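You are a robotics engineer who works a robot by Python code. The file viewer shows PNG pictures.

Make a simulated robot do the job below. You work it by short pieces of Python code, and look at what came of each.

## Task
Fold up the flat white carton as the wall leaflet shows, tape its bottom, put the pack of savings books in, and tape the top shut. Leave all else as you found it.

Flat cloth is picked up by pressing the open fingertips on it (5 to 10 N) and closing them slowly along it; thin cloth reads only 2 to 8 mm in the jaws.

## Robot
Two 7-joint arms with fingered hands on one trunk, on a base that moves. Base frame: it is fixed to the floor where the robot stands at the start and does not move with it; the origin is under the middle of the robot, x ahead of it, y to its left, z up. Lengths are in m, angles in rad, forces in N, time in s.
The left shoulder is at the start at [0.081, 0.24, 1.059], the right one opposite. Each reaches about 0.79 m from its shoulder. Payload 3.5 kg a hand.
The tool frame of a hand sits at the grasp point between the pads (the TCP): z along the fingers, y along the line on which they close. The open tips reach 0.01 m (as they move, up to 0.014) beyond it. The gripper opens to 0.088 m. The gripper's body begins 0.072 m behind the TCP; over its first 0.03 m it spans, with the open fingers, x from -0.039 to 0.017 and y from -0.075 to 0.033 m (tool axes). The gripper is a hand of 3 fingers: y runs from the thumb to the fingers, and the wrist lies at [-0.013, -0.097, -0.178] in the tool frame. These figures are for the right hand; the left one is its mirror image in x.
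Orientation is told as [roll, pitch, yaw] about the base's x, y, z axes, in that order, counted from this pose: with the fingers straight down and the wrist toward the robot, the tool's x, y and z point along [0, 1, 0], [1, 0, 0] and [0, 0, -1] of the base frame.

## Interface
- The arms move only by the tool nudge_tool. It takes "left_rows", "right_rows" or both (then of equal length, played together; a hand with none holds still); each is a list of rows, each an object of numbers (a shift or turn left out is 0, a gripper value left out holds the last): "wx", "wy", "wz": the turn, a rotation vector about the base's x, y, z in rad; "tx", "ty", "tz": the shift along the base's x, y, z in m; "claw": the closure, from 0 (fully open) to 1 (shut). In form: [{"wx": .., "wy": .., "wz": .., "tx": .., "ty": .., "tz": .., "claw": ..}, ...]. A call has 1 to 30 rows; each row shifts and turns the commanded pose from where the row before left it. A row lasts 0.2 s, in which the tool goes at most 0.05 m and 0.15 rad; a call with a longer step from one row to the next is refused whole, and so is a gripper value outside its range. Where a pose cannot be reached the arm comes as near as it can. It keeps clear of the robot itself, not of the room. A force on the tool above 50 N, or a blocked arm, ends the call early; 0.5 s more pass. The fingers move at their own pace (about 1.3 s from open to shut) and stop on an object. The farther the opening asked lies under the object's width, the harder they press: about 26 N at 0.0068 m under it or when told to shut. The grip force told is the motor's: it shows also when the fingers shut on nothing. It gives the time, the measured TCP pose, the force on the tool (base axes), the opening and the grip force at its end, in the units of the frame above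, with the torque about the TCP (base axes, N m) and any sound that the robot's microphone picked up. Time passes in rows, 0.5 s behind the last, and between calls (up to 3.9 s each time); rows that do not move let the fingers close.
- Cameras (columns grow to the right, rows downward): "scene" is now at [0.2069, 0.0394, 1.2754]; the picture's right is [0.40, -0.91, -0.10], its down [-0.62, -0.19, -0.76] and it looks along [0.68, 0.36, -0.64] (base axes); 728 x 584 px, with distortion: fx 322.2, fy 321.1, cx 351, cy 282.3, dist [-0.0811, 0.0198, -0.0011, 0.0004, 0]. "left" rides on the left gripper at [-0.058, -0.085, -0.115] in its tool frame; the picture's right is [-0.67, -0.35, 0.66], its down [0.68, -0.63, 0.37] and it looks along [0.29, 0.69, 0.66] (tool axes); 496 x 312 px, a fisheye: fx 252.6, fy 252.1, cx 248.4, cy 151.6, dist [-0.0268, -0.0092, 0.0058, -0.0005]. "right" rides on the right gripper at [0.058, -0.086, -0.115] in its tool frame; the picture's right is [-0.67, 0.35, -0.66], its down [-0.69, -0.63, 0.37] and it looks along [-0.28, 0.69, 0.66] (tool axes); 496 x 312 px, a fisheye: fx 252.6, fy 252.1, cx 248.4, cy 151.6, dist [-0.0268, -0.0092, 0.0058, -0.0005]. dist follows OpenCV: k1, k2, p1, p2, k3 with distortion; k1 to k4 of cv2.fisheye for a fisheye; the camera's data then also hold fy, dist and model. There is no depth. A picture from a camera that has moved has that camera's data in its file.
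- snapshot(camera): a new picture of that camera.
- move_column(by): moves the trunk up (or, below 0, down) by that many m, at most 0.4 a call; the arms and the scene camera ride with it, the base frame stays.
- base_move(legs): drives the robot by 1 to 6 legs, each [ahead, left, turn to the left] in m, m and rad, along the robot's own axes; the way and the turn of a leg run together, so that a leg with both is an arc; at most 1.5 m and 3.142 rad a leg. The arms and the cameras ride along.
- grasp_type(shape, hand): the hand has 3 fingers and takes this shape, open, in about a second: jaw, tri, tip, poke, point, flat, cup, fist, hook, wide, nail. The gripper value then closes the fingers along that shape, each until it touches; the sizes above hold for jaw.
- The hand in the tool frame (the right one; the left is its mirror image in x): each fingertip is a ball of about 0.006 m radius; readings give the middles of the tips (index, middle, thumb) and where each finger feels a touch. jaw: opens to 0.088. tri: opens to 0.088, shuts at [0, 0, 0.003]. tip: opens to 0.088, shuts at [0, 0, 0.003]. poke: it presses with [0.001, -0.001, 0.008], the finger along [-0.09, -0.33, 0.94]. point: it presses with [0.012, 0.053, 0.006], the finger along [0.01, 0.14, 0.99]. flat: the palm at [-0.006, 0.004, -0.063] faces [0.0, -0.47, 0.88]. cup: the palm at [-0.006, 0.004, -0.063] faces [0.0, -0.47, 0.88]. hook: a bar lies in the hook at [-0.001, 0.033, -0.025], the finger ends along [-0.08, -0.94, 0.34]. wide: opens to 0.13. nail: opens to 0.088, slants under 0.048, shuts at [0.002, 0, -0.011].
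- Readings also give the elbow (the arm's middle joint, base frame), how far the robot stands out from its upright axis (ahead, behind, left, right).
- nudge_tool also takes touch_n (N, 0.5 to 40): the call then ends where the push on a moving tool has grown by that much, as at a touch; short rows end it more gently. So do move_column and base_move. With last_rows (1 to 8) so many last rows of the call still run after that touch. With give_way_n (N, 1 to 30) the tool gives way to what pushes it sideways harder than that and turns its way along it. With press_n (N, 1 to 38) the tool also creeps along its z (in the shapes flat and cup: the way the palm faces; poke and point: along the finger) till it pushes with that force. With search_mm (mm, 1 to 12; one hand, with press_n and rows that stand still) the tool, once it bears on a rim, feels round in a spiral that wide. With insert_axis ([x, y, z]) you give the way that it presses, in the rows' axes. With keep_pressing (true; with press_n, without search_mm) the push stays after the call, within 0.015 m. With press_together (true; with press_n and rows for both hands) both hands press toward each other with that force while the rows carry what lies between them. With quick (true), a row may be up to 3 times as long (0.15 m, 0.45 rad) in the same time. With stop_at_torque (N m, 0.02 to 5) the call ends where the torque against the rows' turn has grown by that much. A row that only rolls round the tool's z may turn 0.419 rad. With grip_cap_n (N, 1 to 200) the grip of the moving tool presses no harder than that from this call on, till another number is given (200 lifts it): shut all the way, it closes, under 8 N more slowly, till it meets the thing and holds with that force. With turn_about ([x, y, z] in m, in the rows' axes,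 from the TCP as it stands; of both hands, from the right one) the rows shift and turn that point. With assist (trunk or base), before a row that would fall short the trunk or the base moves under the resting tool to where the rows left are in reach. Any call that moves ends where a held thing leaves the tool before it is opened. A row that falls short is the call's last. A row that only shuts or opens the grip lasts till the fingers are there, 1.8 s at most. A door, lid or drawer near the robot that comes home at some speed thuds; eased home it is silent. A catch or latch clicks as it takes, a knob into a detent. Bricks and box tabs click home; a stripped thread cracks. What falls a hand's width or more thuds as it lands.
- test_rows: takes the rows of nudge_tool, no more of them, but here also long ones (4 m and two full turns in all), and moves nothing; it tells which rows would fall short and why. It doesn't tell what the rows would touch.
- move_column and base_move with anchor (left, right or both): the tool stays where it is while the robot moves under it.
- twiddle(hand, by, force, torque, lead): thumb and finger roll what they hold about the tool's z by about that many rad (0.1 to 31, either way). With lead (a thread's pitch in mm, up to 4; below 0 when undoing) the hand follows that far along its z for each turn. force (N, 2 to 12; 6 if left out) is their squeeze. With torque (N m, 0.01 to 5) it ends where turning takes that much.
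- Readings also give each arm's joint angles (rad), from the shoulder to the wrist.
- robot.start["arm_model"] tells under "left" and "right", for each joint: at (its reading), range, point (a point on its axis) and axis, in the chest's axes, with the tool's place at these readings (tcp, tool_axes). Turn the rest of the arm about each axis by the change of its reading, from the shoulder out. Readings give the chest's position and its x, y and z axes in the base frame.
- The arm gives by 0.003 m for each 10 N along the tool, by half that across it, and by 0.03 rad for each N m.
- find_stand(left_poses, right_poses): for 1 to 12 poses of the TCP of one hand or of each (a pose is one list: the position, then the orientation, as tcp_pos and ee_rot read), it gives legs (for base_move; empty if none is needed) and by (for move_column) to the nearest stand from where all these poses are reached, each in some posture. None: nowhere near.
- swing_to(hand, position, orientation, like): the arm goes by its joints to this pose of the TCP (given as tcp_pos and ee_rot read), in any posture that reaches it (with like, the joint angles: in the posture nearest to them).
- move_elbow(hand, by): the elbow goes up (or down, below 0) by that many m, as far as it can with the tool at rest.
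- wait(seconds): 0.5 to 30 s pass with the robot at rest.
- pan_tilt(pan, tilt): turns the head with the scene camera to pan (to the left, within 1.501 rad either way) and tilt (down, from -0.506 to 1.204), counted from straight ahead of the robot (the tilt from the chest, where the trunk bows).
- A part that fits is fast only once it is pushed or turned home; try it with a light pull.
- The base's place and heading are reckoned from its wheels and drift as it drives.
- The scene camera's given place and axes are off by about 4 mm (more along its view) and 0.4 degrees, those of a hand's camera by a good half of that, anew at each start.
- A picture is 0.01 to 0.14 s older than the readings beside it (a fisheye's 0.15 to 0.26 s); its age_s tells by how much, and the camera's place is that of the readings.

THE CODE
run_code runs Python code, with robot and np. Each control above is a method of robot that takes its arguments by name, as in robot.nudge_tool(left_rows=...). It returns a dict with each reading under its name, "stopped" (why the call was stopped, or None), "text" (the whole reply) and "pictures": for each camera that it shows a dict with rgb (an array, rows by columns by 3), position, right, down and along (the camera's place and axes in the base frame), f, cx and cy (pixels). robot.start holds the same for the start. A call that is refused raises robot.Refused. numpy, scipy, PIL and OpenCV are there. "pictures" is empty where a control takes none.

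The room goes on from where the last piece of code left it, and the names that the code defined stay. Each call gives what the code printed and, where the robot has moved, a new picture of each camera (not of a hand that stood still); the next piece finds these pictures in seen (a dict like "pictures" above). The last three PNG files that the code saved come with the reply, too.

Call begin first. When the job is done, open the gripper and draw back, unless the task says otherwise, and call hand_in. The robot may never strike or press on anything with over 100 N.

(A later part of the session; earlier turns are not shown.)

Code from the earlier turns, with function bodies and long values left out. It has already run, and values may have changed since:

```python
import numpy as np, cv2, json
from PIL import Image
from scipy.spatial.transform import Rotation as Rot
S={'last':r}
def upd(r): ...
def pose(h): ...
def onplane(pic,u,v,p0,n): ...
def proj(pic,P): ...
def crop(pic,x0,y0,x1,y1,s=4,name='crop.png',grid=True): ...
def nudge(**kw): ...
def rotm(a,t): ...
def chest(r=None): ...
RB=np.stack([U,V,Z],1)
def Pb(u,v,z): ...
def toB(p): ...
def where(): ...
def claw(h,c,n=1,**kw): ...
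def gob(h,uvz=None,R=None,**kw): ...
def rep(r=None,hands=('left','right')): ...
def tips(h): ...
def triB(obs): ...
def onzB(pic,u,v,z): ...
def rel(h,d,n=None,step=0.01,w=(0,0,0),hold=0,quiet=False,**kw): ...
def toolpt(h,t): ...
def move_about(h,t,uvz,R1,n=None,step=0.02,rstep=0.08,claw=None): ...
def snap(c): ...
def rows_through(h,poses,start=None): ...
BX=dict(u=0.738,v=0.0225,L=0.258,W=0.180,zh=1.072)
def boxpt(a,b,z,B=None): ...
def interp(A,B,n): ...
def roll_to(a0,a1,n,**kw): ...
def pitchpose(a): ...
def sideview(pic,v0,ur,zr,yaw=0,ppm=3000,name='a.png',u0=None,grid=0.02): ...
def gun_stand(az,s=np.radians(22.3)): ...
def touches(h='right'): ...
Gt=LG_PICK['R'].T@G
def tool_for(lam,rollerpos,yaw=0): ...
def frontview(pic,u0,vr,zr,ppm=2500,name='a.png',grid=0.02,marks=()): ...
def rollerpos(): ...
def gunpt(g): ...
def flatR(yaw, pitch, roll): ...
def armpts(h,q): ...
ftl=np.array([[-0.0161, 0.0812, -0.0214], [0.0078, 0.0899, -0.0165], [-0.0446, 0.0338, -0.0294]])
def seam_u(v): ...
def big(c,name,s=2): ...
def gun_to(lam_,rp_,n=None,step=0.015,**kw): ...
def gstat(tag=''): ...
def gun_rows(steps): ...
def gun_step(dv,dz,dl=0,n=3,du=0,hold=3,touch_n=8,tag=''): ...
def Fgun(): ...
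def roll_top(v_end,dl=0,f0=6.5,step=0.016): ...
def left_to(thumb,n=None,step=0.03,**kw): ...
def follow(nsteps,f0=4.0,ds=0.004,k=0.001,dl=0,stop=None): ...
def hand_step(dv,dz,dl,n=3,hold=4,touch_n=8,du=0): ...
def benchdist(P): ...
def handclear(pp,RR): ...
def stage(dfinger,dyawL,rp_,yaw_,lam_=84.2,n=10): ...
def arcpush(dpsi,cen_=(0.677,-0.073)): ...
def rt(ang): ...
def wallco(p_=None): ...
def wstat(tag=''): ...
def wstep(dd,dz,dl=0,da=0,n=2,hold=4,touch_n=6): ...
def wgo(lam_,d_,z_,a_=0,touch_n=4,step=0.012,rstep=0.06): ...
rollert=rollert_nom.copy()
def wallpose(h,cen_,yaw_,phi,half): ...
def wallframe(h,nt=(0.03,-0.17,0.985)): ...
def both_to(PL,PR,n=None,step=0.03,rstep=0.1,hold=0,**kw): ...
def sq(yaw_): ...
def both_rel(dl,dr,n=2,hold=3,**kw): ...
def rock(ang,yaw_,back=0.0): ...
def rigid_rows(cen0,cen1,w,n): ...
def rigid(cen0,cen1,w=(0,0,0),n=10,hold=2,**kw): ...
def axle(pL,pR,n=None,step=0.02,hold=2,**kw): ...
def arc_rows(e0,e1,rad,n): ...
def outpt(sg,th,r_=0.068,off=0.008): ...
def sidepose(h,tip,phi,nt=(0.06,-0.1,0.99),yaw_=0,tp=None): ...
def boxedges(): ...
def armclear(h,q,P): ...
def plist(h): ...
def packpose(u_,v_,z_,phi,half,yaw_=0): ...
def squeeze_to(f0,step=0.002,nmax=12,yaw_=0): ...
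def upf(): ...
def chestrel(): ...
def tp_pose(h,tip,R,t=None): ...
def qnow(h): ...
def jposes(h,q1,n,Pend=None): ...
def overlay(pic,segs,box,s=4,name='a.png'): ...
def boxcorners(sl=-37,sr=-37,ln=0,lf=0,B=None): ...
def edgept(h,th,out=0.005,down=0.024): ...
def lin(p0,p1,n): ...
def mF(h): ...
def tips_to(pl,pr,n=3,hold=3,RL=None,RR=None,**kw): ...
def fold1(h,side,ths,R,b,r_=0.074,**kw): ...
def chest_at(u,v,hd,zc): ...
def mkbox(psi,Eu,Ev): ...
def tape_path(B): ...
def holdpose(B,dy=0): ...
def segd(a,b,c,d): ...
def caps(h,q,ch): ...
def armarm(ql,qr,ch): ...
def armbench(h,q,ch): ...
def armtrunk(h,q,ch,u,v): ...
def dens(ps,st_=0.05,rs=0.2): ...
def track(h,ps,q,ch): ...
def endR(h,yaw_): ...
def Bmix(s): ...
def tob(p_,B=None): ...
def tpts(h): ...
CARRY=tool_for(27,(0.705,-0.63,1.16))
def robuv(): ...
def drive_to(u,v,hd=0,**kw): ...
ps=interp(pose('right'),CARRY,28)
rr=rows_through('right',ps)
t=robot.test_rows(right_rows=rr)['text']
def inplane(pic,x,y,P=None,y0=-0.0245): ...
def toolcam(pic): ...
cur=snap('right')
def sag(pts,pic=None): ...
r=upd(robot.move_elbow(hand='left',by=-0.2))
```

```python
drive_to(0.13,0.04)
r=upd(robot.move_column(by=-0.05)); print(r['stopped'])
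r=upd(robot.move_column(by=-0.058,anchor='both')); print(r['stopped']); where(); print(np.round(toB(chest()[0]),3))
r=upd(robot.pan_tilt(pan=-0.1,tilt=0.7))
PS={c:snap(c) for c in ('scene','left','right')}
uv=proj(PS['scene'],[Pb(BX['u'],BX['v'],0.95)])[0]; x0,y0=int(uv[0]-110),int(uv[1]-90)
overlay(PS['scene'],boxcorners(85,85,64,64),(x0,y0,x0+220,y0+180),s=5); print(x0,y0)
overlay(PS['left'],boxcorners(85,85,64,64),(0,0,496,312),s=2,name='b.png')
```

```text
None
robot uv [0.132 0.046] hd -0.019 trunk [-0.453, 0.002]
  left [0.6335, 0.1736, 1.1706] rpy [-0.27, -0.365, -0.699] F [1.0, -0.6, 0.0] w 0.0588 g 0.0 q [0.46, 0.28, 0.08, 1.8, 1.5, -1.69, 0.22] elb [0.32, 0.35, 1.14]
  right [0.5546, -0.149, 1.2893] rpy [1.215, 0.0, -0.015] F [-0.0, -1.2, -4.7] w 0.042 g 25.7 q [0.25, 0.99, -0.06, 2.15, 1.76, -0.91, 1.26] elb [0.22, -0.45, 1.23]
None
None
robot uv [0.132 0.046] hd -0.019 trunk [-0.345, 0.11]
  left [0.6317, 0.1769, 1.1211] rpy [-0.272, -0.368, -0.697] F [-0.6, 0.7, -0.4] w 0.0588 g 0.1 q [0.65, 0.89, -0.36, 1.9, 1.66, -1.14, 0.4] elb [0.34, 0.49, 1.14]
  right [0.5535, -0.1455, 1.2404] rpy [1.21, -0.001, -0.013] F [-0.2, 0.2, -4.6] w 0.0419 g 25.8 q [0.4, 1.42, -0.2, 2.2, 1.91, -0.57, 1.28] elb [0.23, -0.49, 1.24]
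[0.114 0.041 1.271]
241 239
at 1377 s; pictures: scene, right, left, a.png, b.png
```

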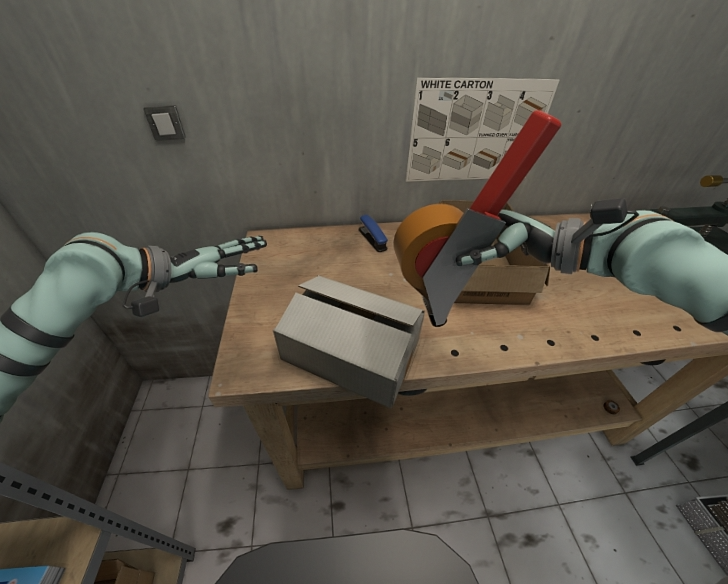

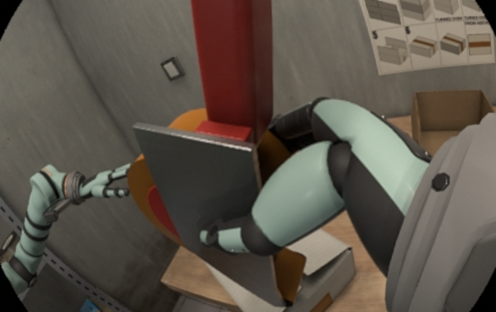

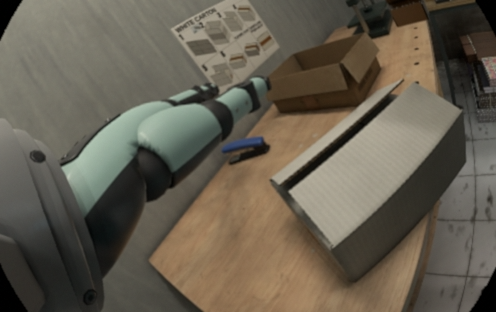

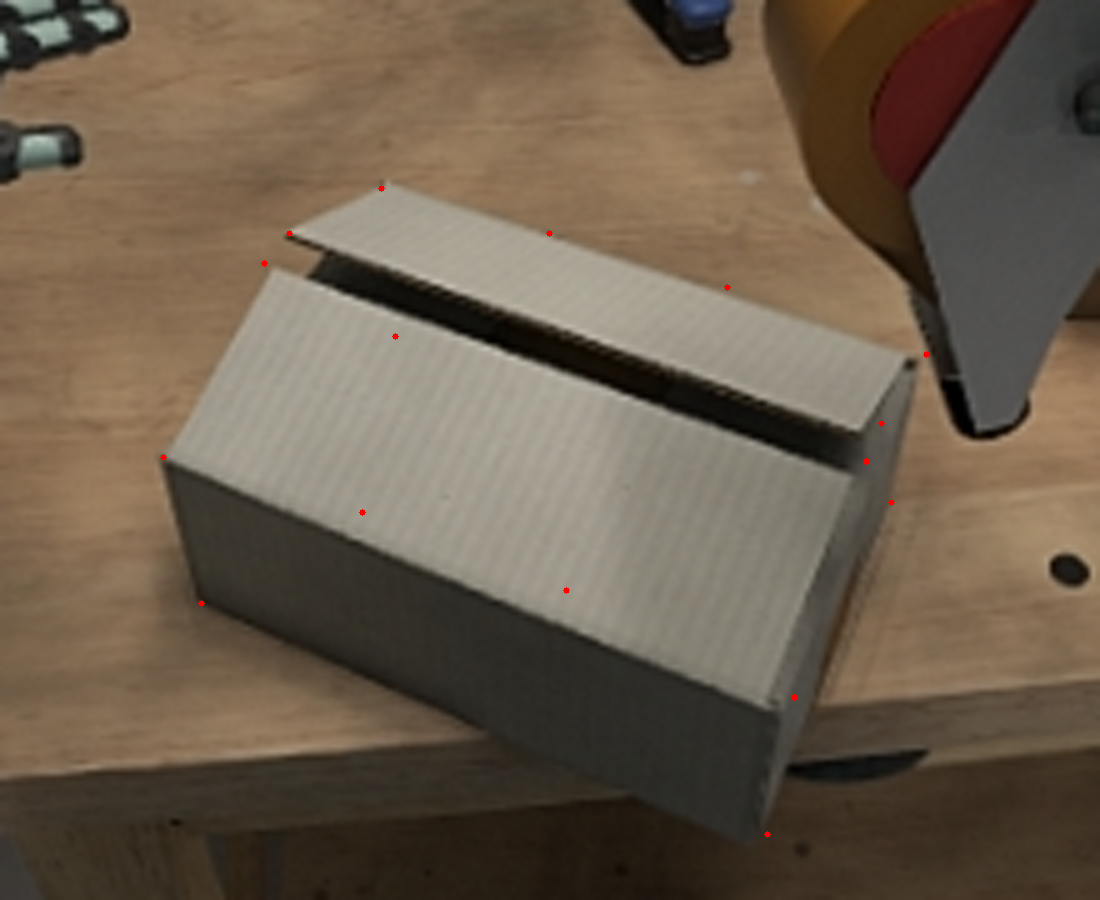

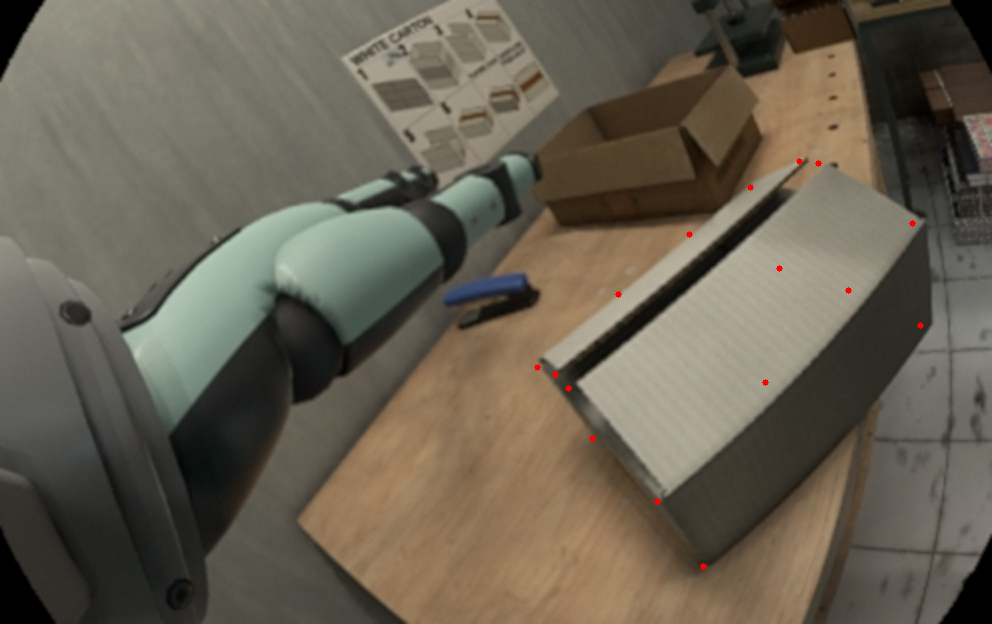

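```python
sc_=PS['scene']; lf=PS['left']
f5=lambda X,Y:(241+X/5-.5,239+Y/5-.5); f2=lambda X,Y:(X/2-.25,Y/2-.25)
print('scene')
for nm,(X,Y),z in (('NLt',(166,459),0.983),('NRt',(778,710),0.983),('FRt',(917,363),0.983),('FLt',(386,182),0.983),('NLb',(203,603),0.881),('NRb',(755,840),0.881)):
    P_=onzB(sc_,*f5(X,Y),z); print(nm,P_,tob(P_))
print('left')
for nm,(X,Y),z in (('NLt',(665,498),0.983),('NRt',(925,216),0.983),('FLt',(541,361),0.983),('NLb',(705,568),0.881),('NRb',(932,323),0.881)):
    P_=onzB(lf,*f2(X,Y),z); print(nm,P_,tob(P_))
print('tri')
for nm,a_,b_ in (('NLt',(166,459),(665,498)),('NRt',(778,710),(925,216)),('FLt',(386,182),(541,361)),('NLb',(203,603),(705,568)),('NRb',(755,840),(932,323)),('nfL',(273,268),(578,384)),('nfR',(853,473),(829,167)),('ffR',(858,433),(806,158))):
    X_,e=triB([(sc_,*f5(*a_)),(lf,*f2(*b_))]); print(nm,tob(X_),e)
```

```text
scene
NLt [0.6525 0.1401 0.983 ] [-0.0908  0.1291  0.983 ]
NRt [ 0.516  -0.0771  0.983 ] [-0.0975 -0.1273  0.983 ]
FRt [ 0.6705 -0.1701  0.983 ] [ 0.0828 -0.1285  0.983 ]
FLt [0.8121 0.0471 0.983 ] [0.0939 0.1305 0.983 ]
NLb [0.6546 0.1406 0.881 ] [-0.0893  0.1306  0.881 ]
NRb [ 0.5188 -0.0789  0.881 ] [-0.0942 -0.1274  0.881 ]
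left
NLt [0.6494 0.1393 0.983 ] [-0.0931  0.1269  0.983 ]
NRt [ 0.5088 -0.0901  0.983 ] [-0.0971 -0.1422  0.983 ]
FLt [0.8073 0.0441 0.983 ] [0.0913 0.1255 0.983 ]
NLb [0.6524 0.1424 0.881 ] [-0.0921  0.1311  0.881 ]
NRb [ 0.5091 -0.0851  0.881 ] [-0.0994 -0.1377  0.881 ]
tri
NLt [-0.0936  0.1272  0.9855] [0.0011, 0.0011]
NRt [-0.1044 -0.1284  0.9939] [0.0003, 0.0003]
FLt [0.0876 0.1264 0.9872] [0.0017, 0.0017]
NLb [-0.0901  0.1309  0.8799] [0.0012, 0.0012]
NRb [-0.1026 -0.1285  0.8928] [0.0022, 0.0022]
nfL [-0.0125  0.1222  1.0214] [0.001, 0.001]
nfR [-0.0207 -0.1257  1.0219] [0.0023, 0.0023]
ffR [-0.0043 -0.1222  1.0283] [0.0, 0.0]
at 1377 s; pictures: none, as the robot has not moved
```

```python
c_=boxpt(-0.0037,0,0); BX.update(u=float(c_[0]),v=float(c_[1]),yaw=-0.558,L=0.264); YAW=BX['yaw']; TOP=0.984
HL=holdpose(BX); Rt_=HL[1]
print([tob(toB(HL[0]+HL[1]@t_)) for t_ in ftl], S['last']['left_fingertips'])
th_=boxpt(-0.028,-0.088,1.06)
rows_=move_about('left',ftl[2],th_,Rt_,step=0.03); print(robot.test_rows(left_rows=rows_)['text'][:100])
r=nudge(left_rows=rows_); where()
r=left_to(boxpt(-0.036,-0.088,1.025),n=3,hold=2,touch_n=6); print(np.round(mF('left'),1),[tob(p_) for p_ in tips('left')],touches('left'))
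big('left','l.png')
```

```text
[array([ 0.0249, -0.0701,  0.9919]), array([ 0.04  , -0.0504,  0.9847]), array([-0.028, -0.088,  0.989])] [[-0.0155, 0.0832, -0.0244], [0.0078, 0.092, -0.0199], [-0.0456, 0.0338, -0.0298]]
every row is in reach
left fingertips at the last pose, as now bent (base frame): [[0.654, -0.009, 1
robot uv [0.132 0.046] hd -0.019 trunk [-0.345, 0.11]
  left [0.6023, -0.0371, 1.011] rpy [-0.272, -0.367, -0.698] F [0.4, -1.1, -0.1] w 0.0588 g 0.1 q [0.67, 0.32, -0.71, 1.76, 0.9, -1.05, 0.68] elb [0.37, 0.33, 1.05]
  right [0.5529, -0.1456, 1.239] rpy [1.211, -0.003, -0.013] F [-0.0, -0.1, -3.7] w 0.0419 g 26.9 q [0.4, 1.42, -0.21, 2.2, 1.9, -0.56, 1.28] elb [0.23, -0.49, 1.24]
[-0.2 -0.  -0.2] [array([ 0.0167, -0.069 ,  1.0314]), array([ 0.0318, -0.0497,  1.0249]), array([-0.0376, -0.0887,  1.0257])] []
at 1382 s; pictures: scene, left, l.png
```

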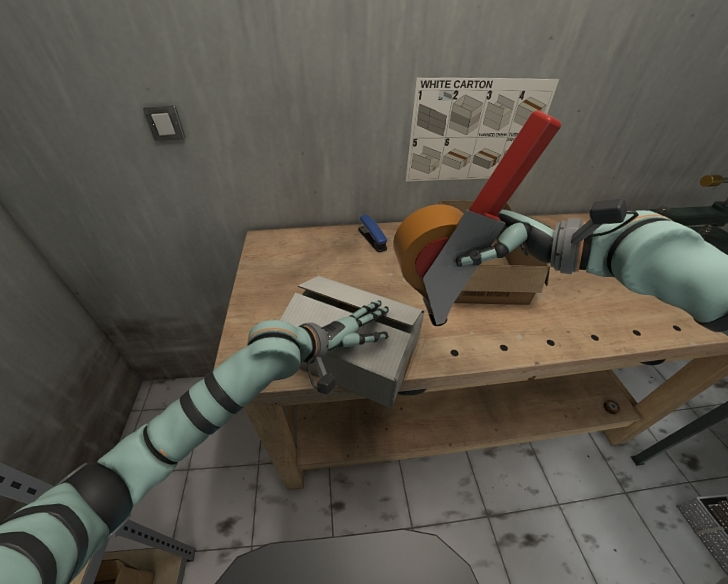

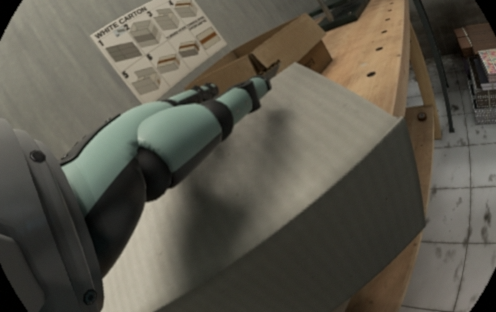

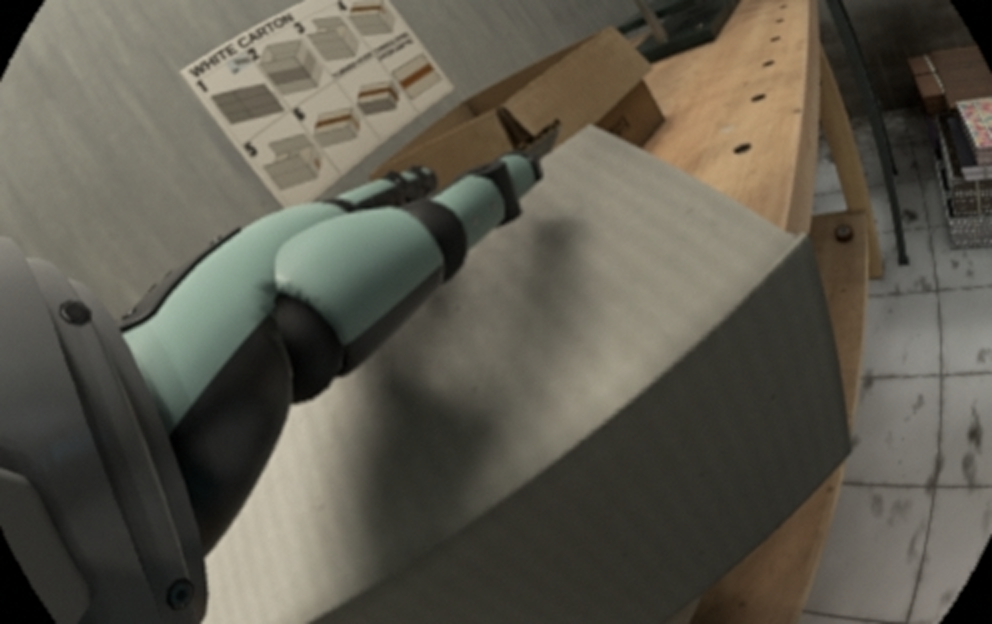

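```python
for z_,a_ in ((1.015,-0.034),(1.005,-0.031),(0.997,-0.029),(0.992,-0.028),(0.990,-0.028),(0.988,-0.028),(0.9865,-0.028),(0.985,-0.028)):
    r=left_to(boxpt(a_,-0.088,z_),n=2,hold=3); print(z_,np.round(mF('left'),1),[tob(p_).tolist() for p_ in tips('left')],[tob(p_).tolist() for p_ in tpts('left')])
    if mF('left')[2]>12: break
sc=snap('scene'); crop(sc,250,250,450,420,s=5,name='a.png',grid=False)
```

```text
1.015 [-0.4  0.3  1.2] [[0.0203, -0.0695, 1.0208], [0.0353, -0.0503, 1.0143], [-0.034, -0.0893, 1.015]] [[0.0071, -0.0642, 1.016], [0.008, -0.0413, 1.0178]]
1.005 [-0.1  0.1  3. ] [[0.0214, -0.0689, 1.0137], [0.037, -0.0492, 1.0058], [-0.0332, -0.088, 1.0062]] [[0.0124, -0.0415, 1.0078], [-0.0308, -0.0933, 1.0008]]
0.997 [-1.2  1.2  4.8] [[0.027, -0.0686, 1.0021], [0.042, -0.0482, 0.9969], [-0.0263, -0.0876, 0.9973]] [[0.0273, -0.0445, 0.9942], [-0.0243, -0.0917, 0.9916]]
0.992 [0.7 0.6 6.2] [[0.0258, -0.069, 0.9979], [0.0414, -0.0483, 0.9946], [-0.0268, -0.0856, 0.994]] [[0.0409, -0.0482, 0.9899], [-0.0256, -0.0904, 0.9885]]
0.99 [1.2 1.5 6.6] [[0.0255, -0.0694, 0.9954], [0.0408, -0.0498, 0.9914], [-0.0294, -0.0901, 0.9906]] [[0.0406, -0.0495, 0.9876], [-0.0291, -0.0924, 0.9862]]
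0.988 [ 0.7  0.5 10. ] [[0.0238, -0.0695, 0.9918], [0.0391, -0.0499, 0.9878], [-0.0305, -0.0895, 0.9887]] [[0.0396, -0.0497, 0.9831], [-0.0282, -0.094, 0.984]]
0.9865 [-0.4  2.7 13. ] [[0.0247, -0.0702, 0.9929], [0.0401, -0.0507, 0.9888], [-0.0298, -0.0899, 0.9897]] [[0.0388, -0.0507, 0.984], [-0.0283, -0.0954, 0.9844]]
at 1392 s; pictures: scene, left, a.png
```

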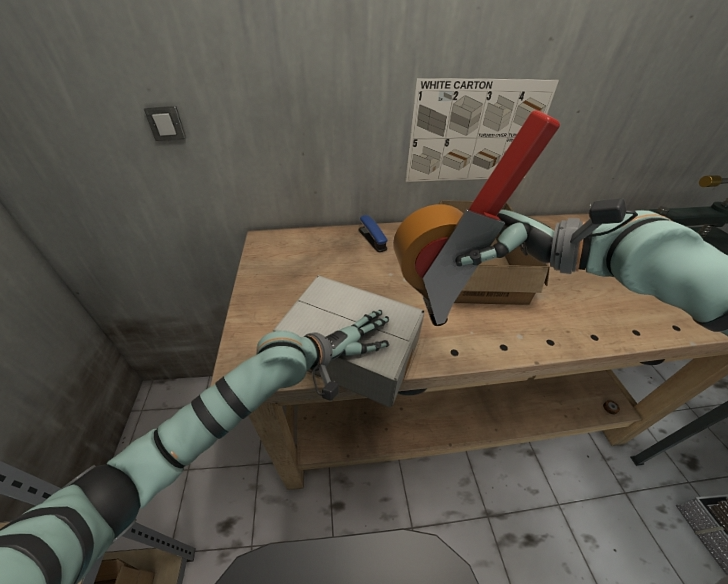

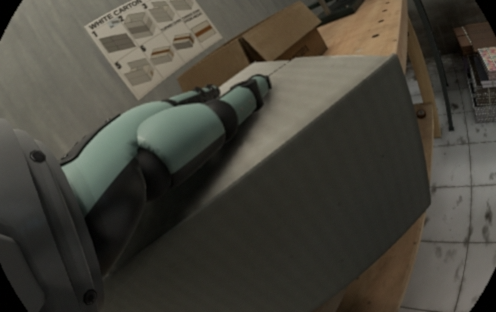

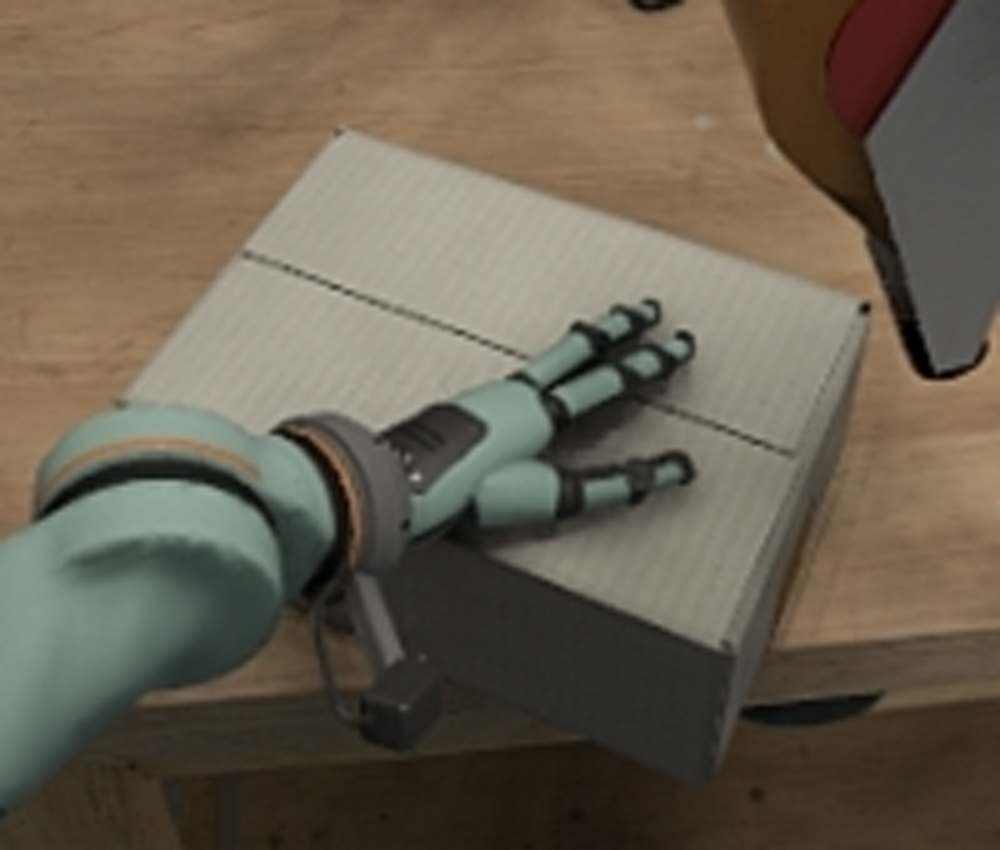

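```python
for X,Y in ((243,254),(795,453)):
    print(tob(onzB(sc,250+X/5-.5,250+Y/5-.5,TOP)))
def gb(lam_,b_,z_,a_=0): return tool_for(lam_,boxpt(a_,b_,z_),YAW)
way=[pose('right'),gb(25,-0.05,1.12),gb(22,0.12,1.10),gb(12,0.195,1.03),gb(5,0.195,0.95)]
ps,idx=dens(way,0.03,0.08); print(len(ps))
qs=track('right',ps,qnow('right'),chest()); print(len(qs),[round(float(armarm(qnow('left'),qs[i],chest())),3) for i in idx if i<len(qs)],np.round(qs[-1],2))
rr=rows_through('right',ps[1:]); t=robot.test_rows(right_rows=rr)['text']; print(t[:300])
if t.startswith('every'):
    r=nudge(right_rows=rr[:idx[3]]+[{'tx':0.}]*2); gstat(); where()
sc=snap('scene'); crop(sc,220,130,500,420,s=4,name='a.png',grid=False); big('right','r.png')
```

```text
[0.0012 0.1278 0.984 ]
[ 9.000e-04 -1.219e-01  9.840e-01]
22
22 [0.269, 0.219, 0.144, 0.087, 0.04] [ 1.22 -0.06 -0.74  0.88  0.4  -1.16  2.26]
every row is in reach
right fingertips at the last pose, as now bent (base frame): [[0.778, 0.26, 1.078], [0.774, 0.251, 1.068], [0.722, 0.282, 1.075]]
 t 1397.1 roller [0.7688 0.1511 1.0286] lam 10.1 Fgun [ 0.3  0.1 -0.2] M [-0.04  0.02  0.03] FL [-2.6 -0.7 14.6] w 0.0425 | None
robot uv [0.132 0.046] hd -0.019 trunk [-0.345, 0.11]
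  left [0.5989, -0.0381, 0.9396] rpy [-0.276, -0.38, -0.707] F [-3.7, -0.9, 14.4] w 0.06 g 0.1 q [0.59, 0.3, -0.78, 1.6, 0.83, -0.8, 0.5] elb [0.35, 0.33, 1.03]
  right [0.7678, 0.1644, 1.1591] rpy [0.948, 0.001, -0.556] F [-0.3, 0.3, -4.2] w 0.0425 g 26.3 q [1.35, 0.18, -0.95, 1.18, 0.66, -1.26, 2.53] elb [0.46, -0.16, 1.21]
at 1397 s; pictures: scene, right, left, a.png, r.png
```

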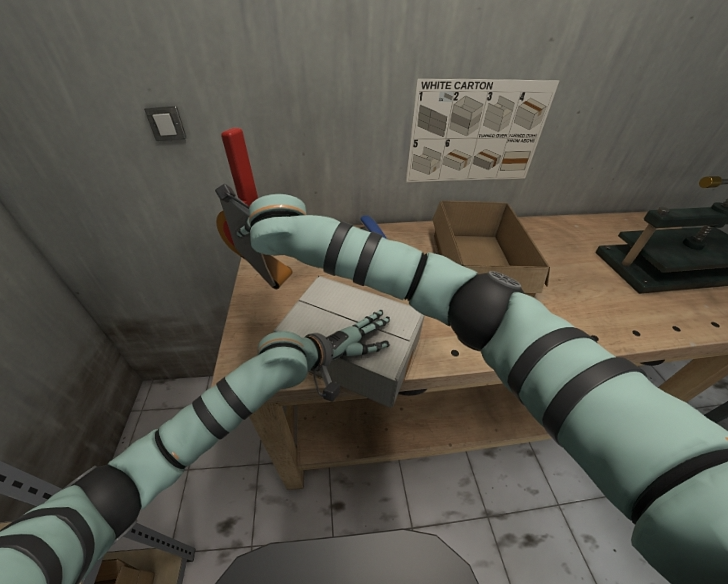

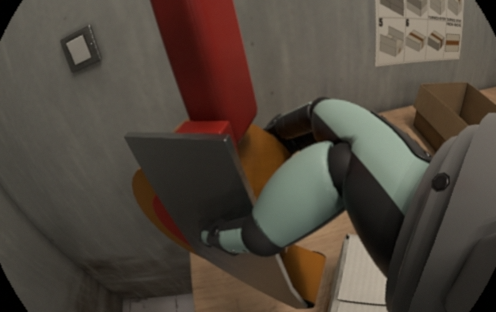

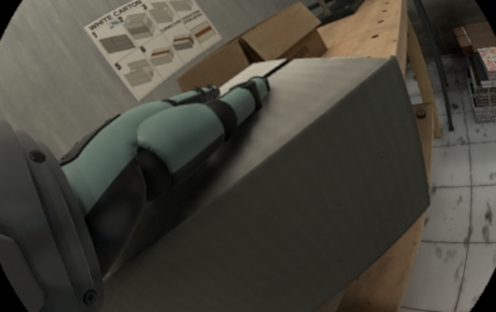

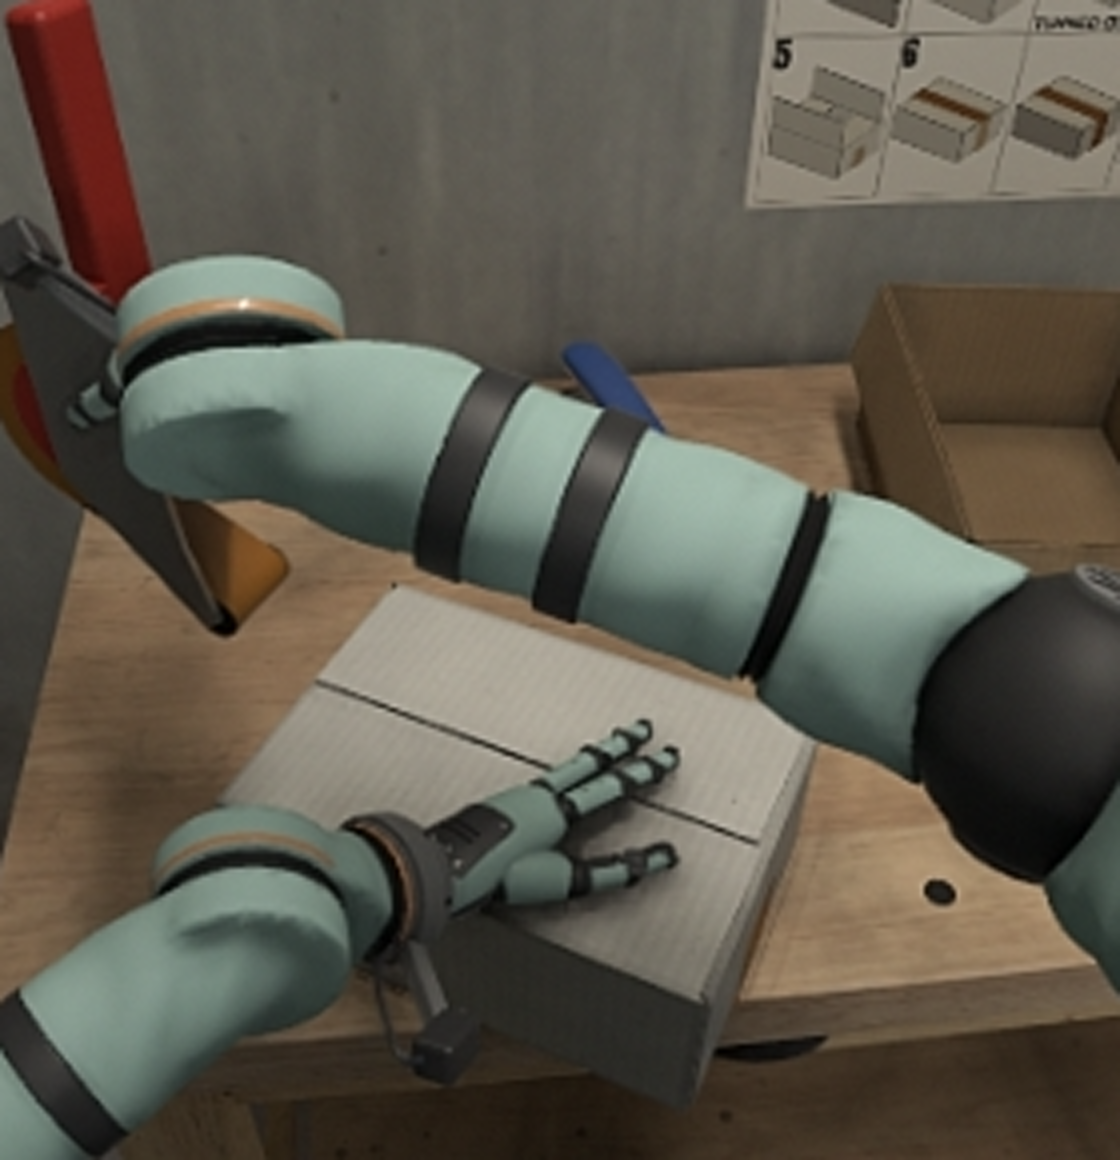

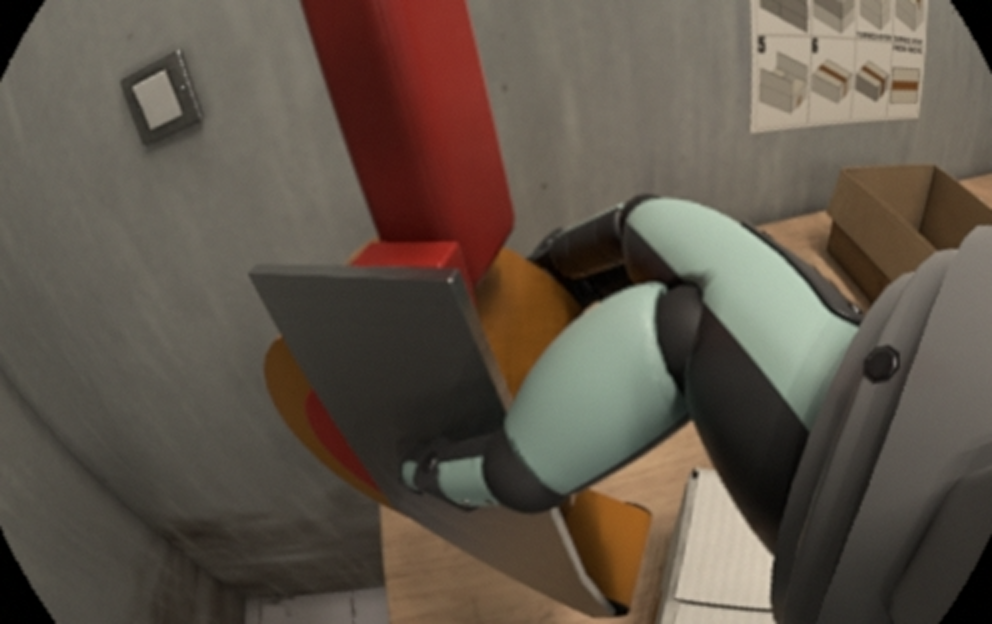

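```python
cur=snap('right'); th,t_,rl=sag([(252,273),(455,277),(610,614)],cur)
print('roller true',tob(toolpt('right',[rl[0],0.008,rl[1]])),'nominal',tob(rollerpos()))
r=upd(robot.wait(seconds=3)); cur2=snap('right')
a_=cv2.resize(cur['rgb'],None,fx=2,fy=2,interpolation=cv2.INTER_CUBIC); b_=cv2.resize(cur2['rgb'],None,fx=2,fy=2,interpolation=cv2.INTER_CUBIC)
Image.fromarray((a_//2+b_//2)).save('a.png')
for nm,X,Y in (('near end',226,622),('far end',282,562)):
    P_=onplane(sc,220+X/4-.5,130+Y/4-.5,Pb(*boxpt(-0.025 if nm[0]=='n' else 0.025,0,1)),RB@rotm([0,0,1],YAW)@np.array([1.,0,0])); print(nm,tob(toB(P_)))
```

```text
A [[0.0702, -0.0286], [0.03, -0.0657], [-0.1007, 0.052]] B [[0.0722, -0.0076], [0.0426, -0.0554], [-0.1204, 0.0247]] rot 15.8 shift [-0.0056  0.0008] roller [-0.1319  0.0352] angle 14.9
roller true [0.0029 0.1604 1.0314] nominal [0.0028 0.1981 1.0286]
near end [-0.025   0.1589  1.0392]
far end [0.025  0.1576 1.0419]
at 1400 s; pictures: scene, a.png
```

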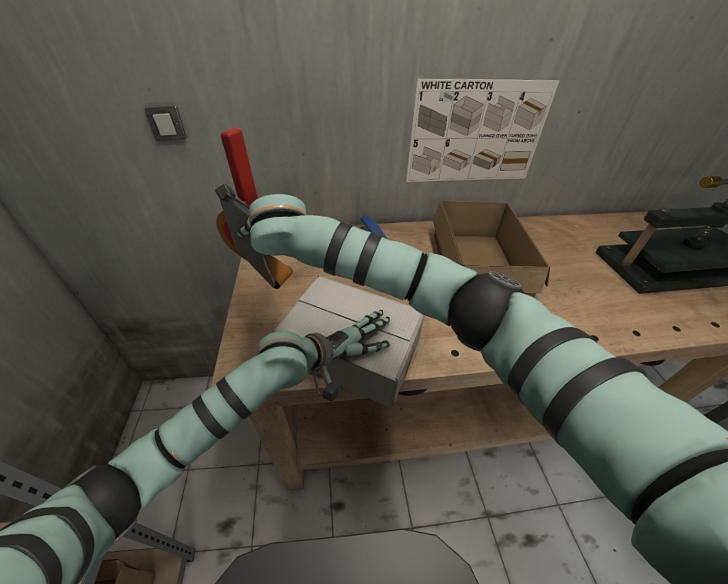

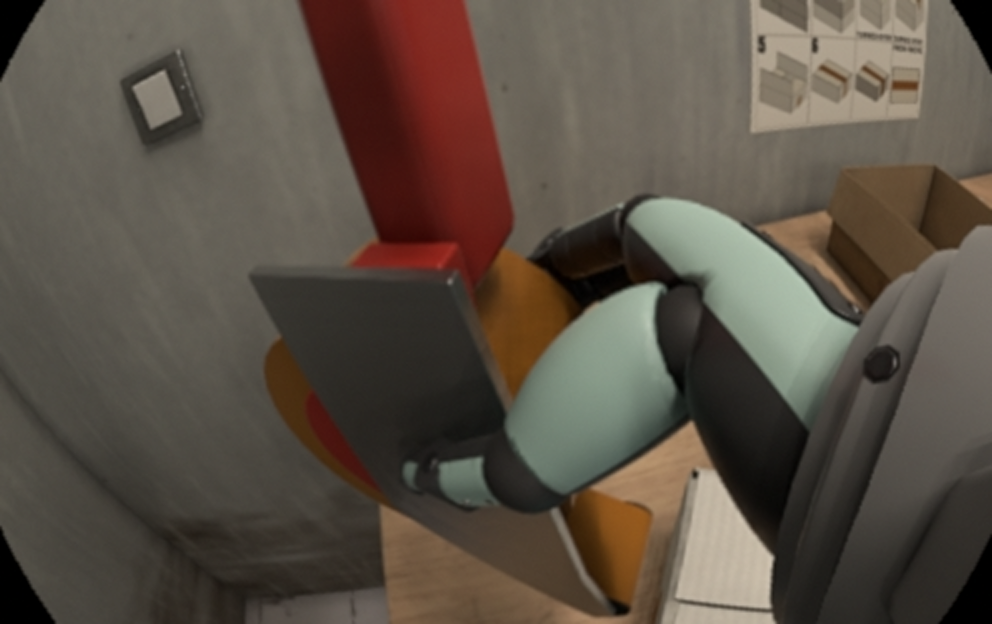

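```python
def inbox(v_): return rotm([0,0,1],-YAW)@np.array(v_)
def lam_now():
    Gx=inbox(RB.T@pose('right')[1]@Gt[:,0]); return np.degrees(np.arctan2(-Gx[1],Gx[2]))
def gs(tag=''):
    r_=S['last']; F=inbox(Fgun()); M=inbox(toB(r_['right_moment']))
    print(tag,'t',r_['t'],'roller',tob(rollerpos()).tolist(),'lam %.1f'%lam_now(),'F',np.round(F,1).tolist(),'Ma %.2f'%M[0],'FL',np.round(inbox(mF('left')),1).tolist(),'w',r_['right_width'],'|',(r_['stopped'] or '')[:50],[l for l in r_['text'].split('\n') if 'heard' in l])
    return F
def gstep(db,dz,dl=0,da=0,n=2,hold=3,touch_n=8,tag='',t=None):
    t=rollert if t is None else t
    pp,RR=pose('right'); rows_=[]; Y=RB@rotm([0,0,1],YAW)
    for i in range(n):
        w_=Y[:,0]*np.radians(dl/n); Rn=Rot.from_rotvec(w_).as_matrix()@RR
        d_=Y@np.array([da,db,dz])/n+RR@t-Rn@t; RR=Rn
        rows_.append({k:float(v) for k,v in zip(('tx','ty','tz','wx','wy','wz'),np.r_[d_,w_])})
    kw={'touch_n':touch_n} if touch_n else {}
    nudge(right_rows=rows_+[{'tx':0.}]*hold,**kw); return gs(tag)
def gto(lam_,b_,z_,a_=0.001,step=0.012,hold=3,touch_n=4,rstep=0.06):
    pp,RR=gb(lam_,b_,z_,a_); rows_=move_about('right',rollert,boxpt(a_,b_,z_),RR,step=step,rstep=rstep)
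    t_=robot.test_rows(right_rows=rows_[:30])['text']
    if not t_.startswith('every'): print(t_[:400]); return None
    kw={'touch_n':touch_n} if touch_n else {}
    nudge(right_rows=rows_+[{'tx':0.}]*hold,**kw); return gs()
gto(8,0.203,0.975)
gto(5,0.200,0.925); where(); print('armarm',armarm(qnow('left'),qnow('right'),chest()))
cur=big('right','r.png'); sc=snap('scene'); crop(sc,200,150,420,370,s=4,name='a.png',grid=False)
```

```text
t 1403.4 roller [0.0005, 0.2022, 0.9752] lam 8.1 F [0.1, -0.1, -0.1] Ma -0.03 FL [-1.9, -2.3, 14.4] w 0.0421 |  []
 t 1406.2 roller [-0.0009, 0.2016, 0.9251] lam 5.4 F [-0.3, -0.1, -0.1] Ma -0.05 FL [-2.2, -2.1, 14.3] w 0.0421 |  []
robot uv [0.132 0.046] hd -0.019 trunk [-0.345, 0.11]
  left [0.5989, -0.038, 0.9395] rpy [-0.273, -0.378, -0.709] F [-1.8, -0.8, 14.4] w 0.06 g 0.0 q [0.59, 0.3, -0.78, 1.6, 0.83, -0.8, 0.5] elb [0.34, 0.33, 1.03]
  right [0.774, 0.1818, 1.0535] rpy [0.835, -0.001, -0.555] F [0.8, 0.7, -4.6] w 0.0421 g 26.1 q [1.31, 0.02, -1.07, 0.86, 0.56, -1.06, 2.47] elb [0.44, -0.12, 1.19]
armarm 0.030985578342652503
at 1406 s; pictures: scene, right, r.png, a.png
```

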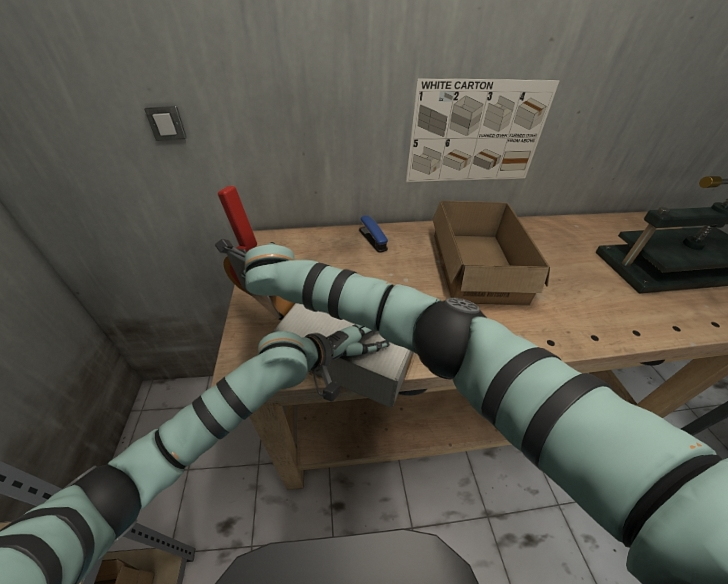

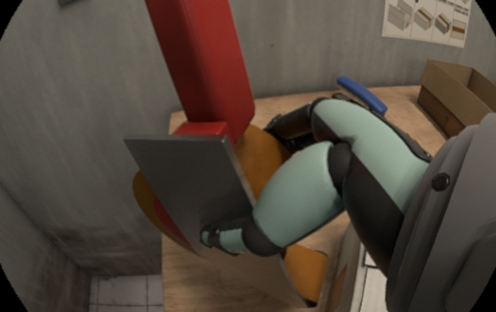

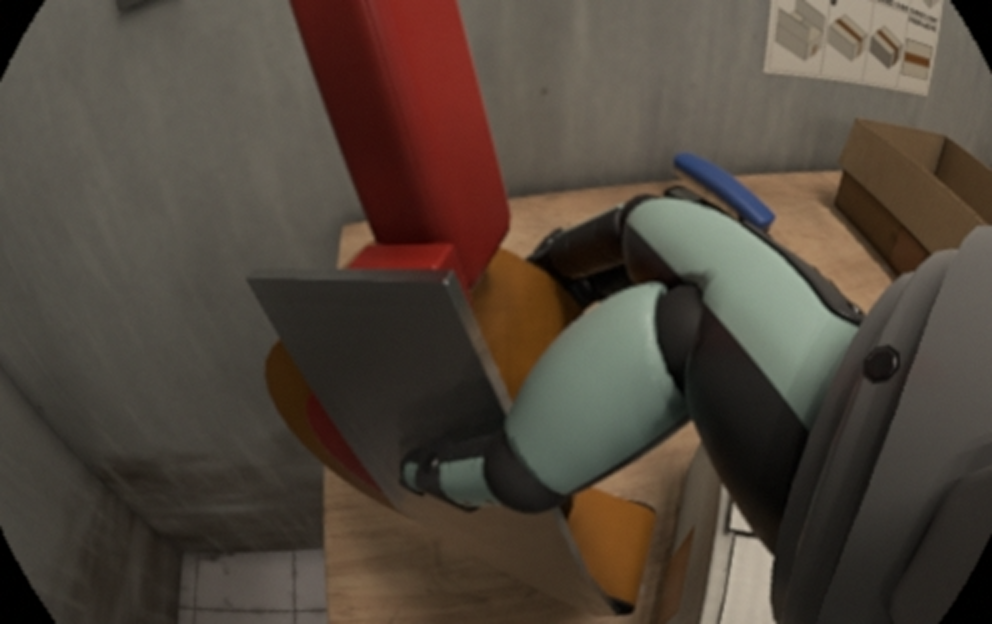

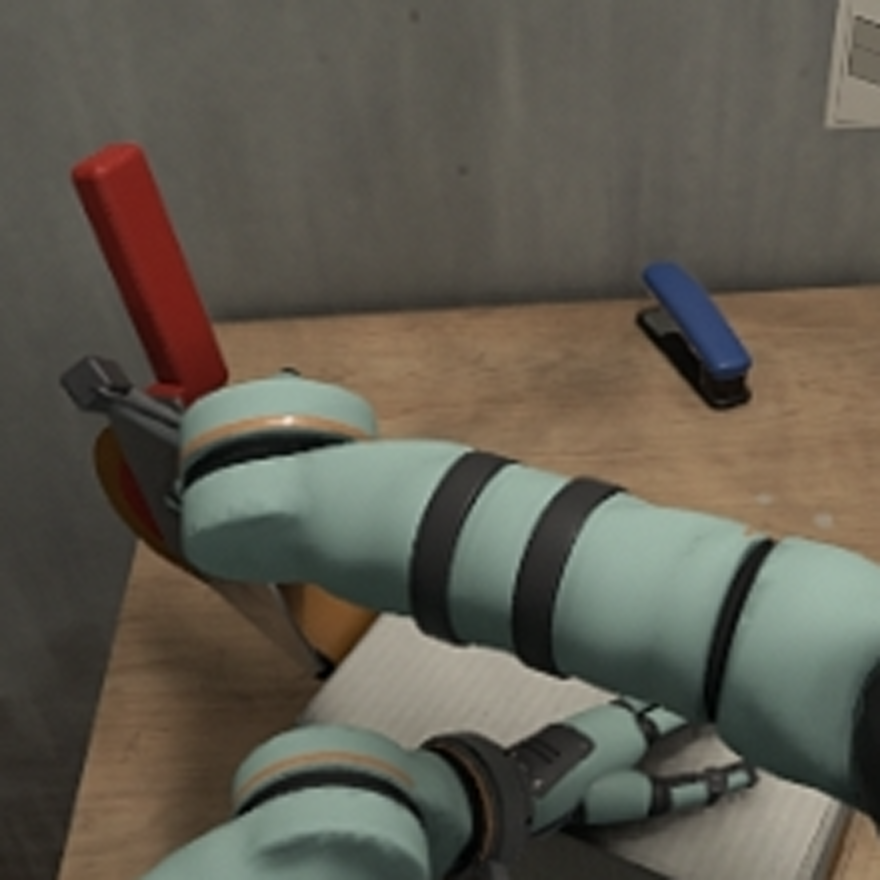

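```python
for i in range(5):
    F=gstep(-0.010,0.0016,n=2,hold=2,touch_n=5)
    if F[1]>3 or S['last']['stopped']: break
for i in range(10):
    if F[1]>4.3 or S['last']['stopped']: break
    F=gstep(-0.003 if F[1]<2.5 else -0.0015,0,n=1,hold=3,touch_n=6)
cur=big('right','r.png')
```

```text
t 1407.7 roller [-0.0001, 0.1908, 0.9269] lam 5.2 F [-0.1, -0.2, -0.2] Ma -0.04 FL [-1.8, -2.3, 14.0] w 0.0421 |  []
 t 1409.0 roller [0.0011, 0.1799, 0.9285] lam 5.2 F [0.0, 0.0, 0.1] Ma -0.08 FL [-1.9, -2.0, 14.2] w 0.0421 |  []
 t 1409.9 roller [-0.0, 0.1701, 0.9304] lam 5.1 F [-0.6, 0.7, 0.5] Ma -0.01 FL [-2.0, -2.3, 14.6] w 0.0421 |  []
 t 1410.9 roller [-0.0002, 0.1607, 0.9314] lam 5.4 F [0.4, 0.5, 0.3] Ma 0.06 FL [-1.9, -2.1, 15.0] w 0.0421 |  []
 t 1411.9 roller [-0.0, 0.15, 0.933] lam 4.9 F [-0.4, 1.4, 0.2] Ma 0.10 FL [-2.0, -1.8, 15.1] w 0.0421 |  []
 t 1413.2 roller [0.0001, 0.147, 0.9327] lam 5.0 F [-0.1, 1.3, 0.0] Ma 0.14 FL [-1.7, -2.6, 14.3] w 0.0421 |  []
 t 1414.2 roller [-0.0001, 0.1439, 0.9331] lam 5.0 F [-0.2, 1.9, 0.2] Ma 0.19 FL [-1.4, -2.4, 14.5] w 0.0421 |  []
 t 1415.4 roller [-0.0019, 0.1421, 0.9337] lam 5.0 F [0.0, 2.4, 0.4] Ma 0.26 FL [-1.8, -2.8, 14.7] w 0.0421 |  []
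 t 1416.4 roller [-0.0004, 0.1385, 0.9325] lam 5.3 F [0.0, 3.2, 0.2] Ma 0.32 FL [-1.8, -2.8, 14.7] w 0.0421 |  []
 t 1417.6 roller [-0.0001, 0.139, 0.9335] lam 5.3 F [-0.2, 3.2, 0.2] Ma 0.32 FL [-1.1, -2.8, 15.0] w 0.0421 |  []
 t 1418.9 roller [0.0001, 0.136, 0.9335] lam 5.3 F [-0.0, 3.3, 0.1] Ma 0.39 FL [-1.2, -2.6, 15.4] w 0.0421 |  []
 t 1419.9 roller [0.0001, 0.1353, 0.9349] lam 5.4 F [0.3, 3.5, -0.3] Ma 0.40 FL [-1.2, -2.3, 14.6] w 0.0421 |  []
 t 1421.1 roller [0.0011, 0.1358, 0.9333] lam 5.6 F [0.2, 3.9, -0.1] Ma 0.39 FL [-1.8, -3.3, 14.6] w 0.0421 |  []
 t 1422.4 roller [-0.0003, 0.1344, 0.9328] lam 5.7 F [0.1, 4.3, 0.0] Ma 0.48 FL [-1.6, -2.9, 15.0] w 0.0421 |  ['heard: rip']
 t 1423.7 roller [-0.0011, 0.1311, 0.9331] lam 5.7 F [-0.2, 4.9, 0.4] Ma 0.52 FL [-1.4, -3.4, 15.3] w 0.0421 |  []
at 1424 s; pictures: scene, right, left, r.png
```

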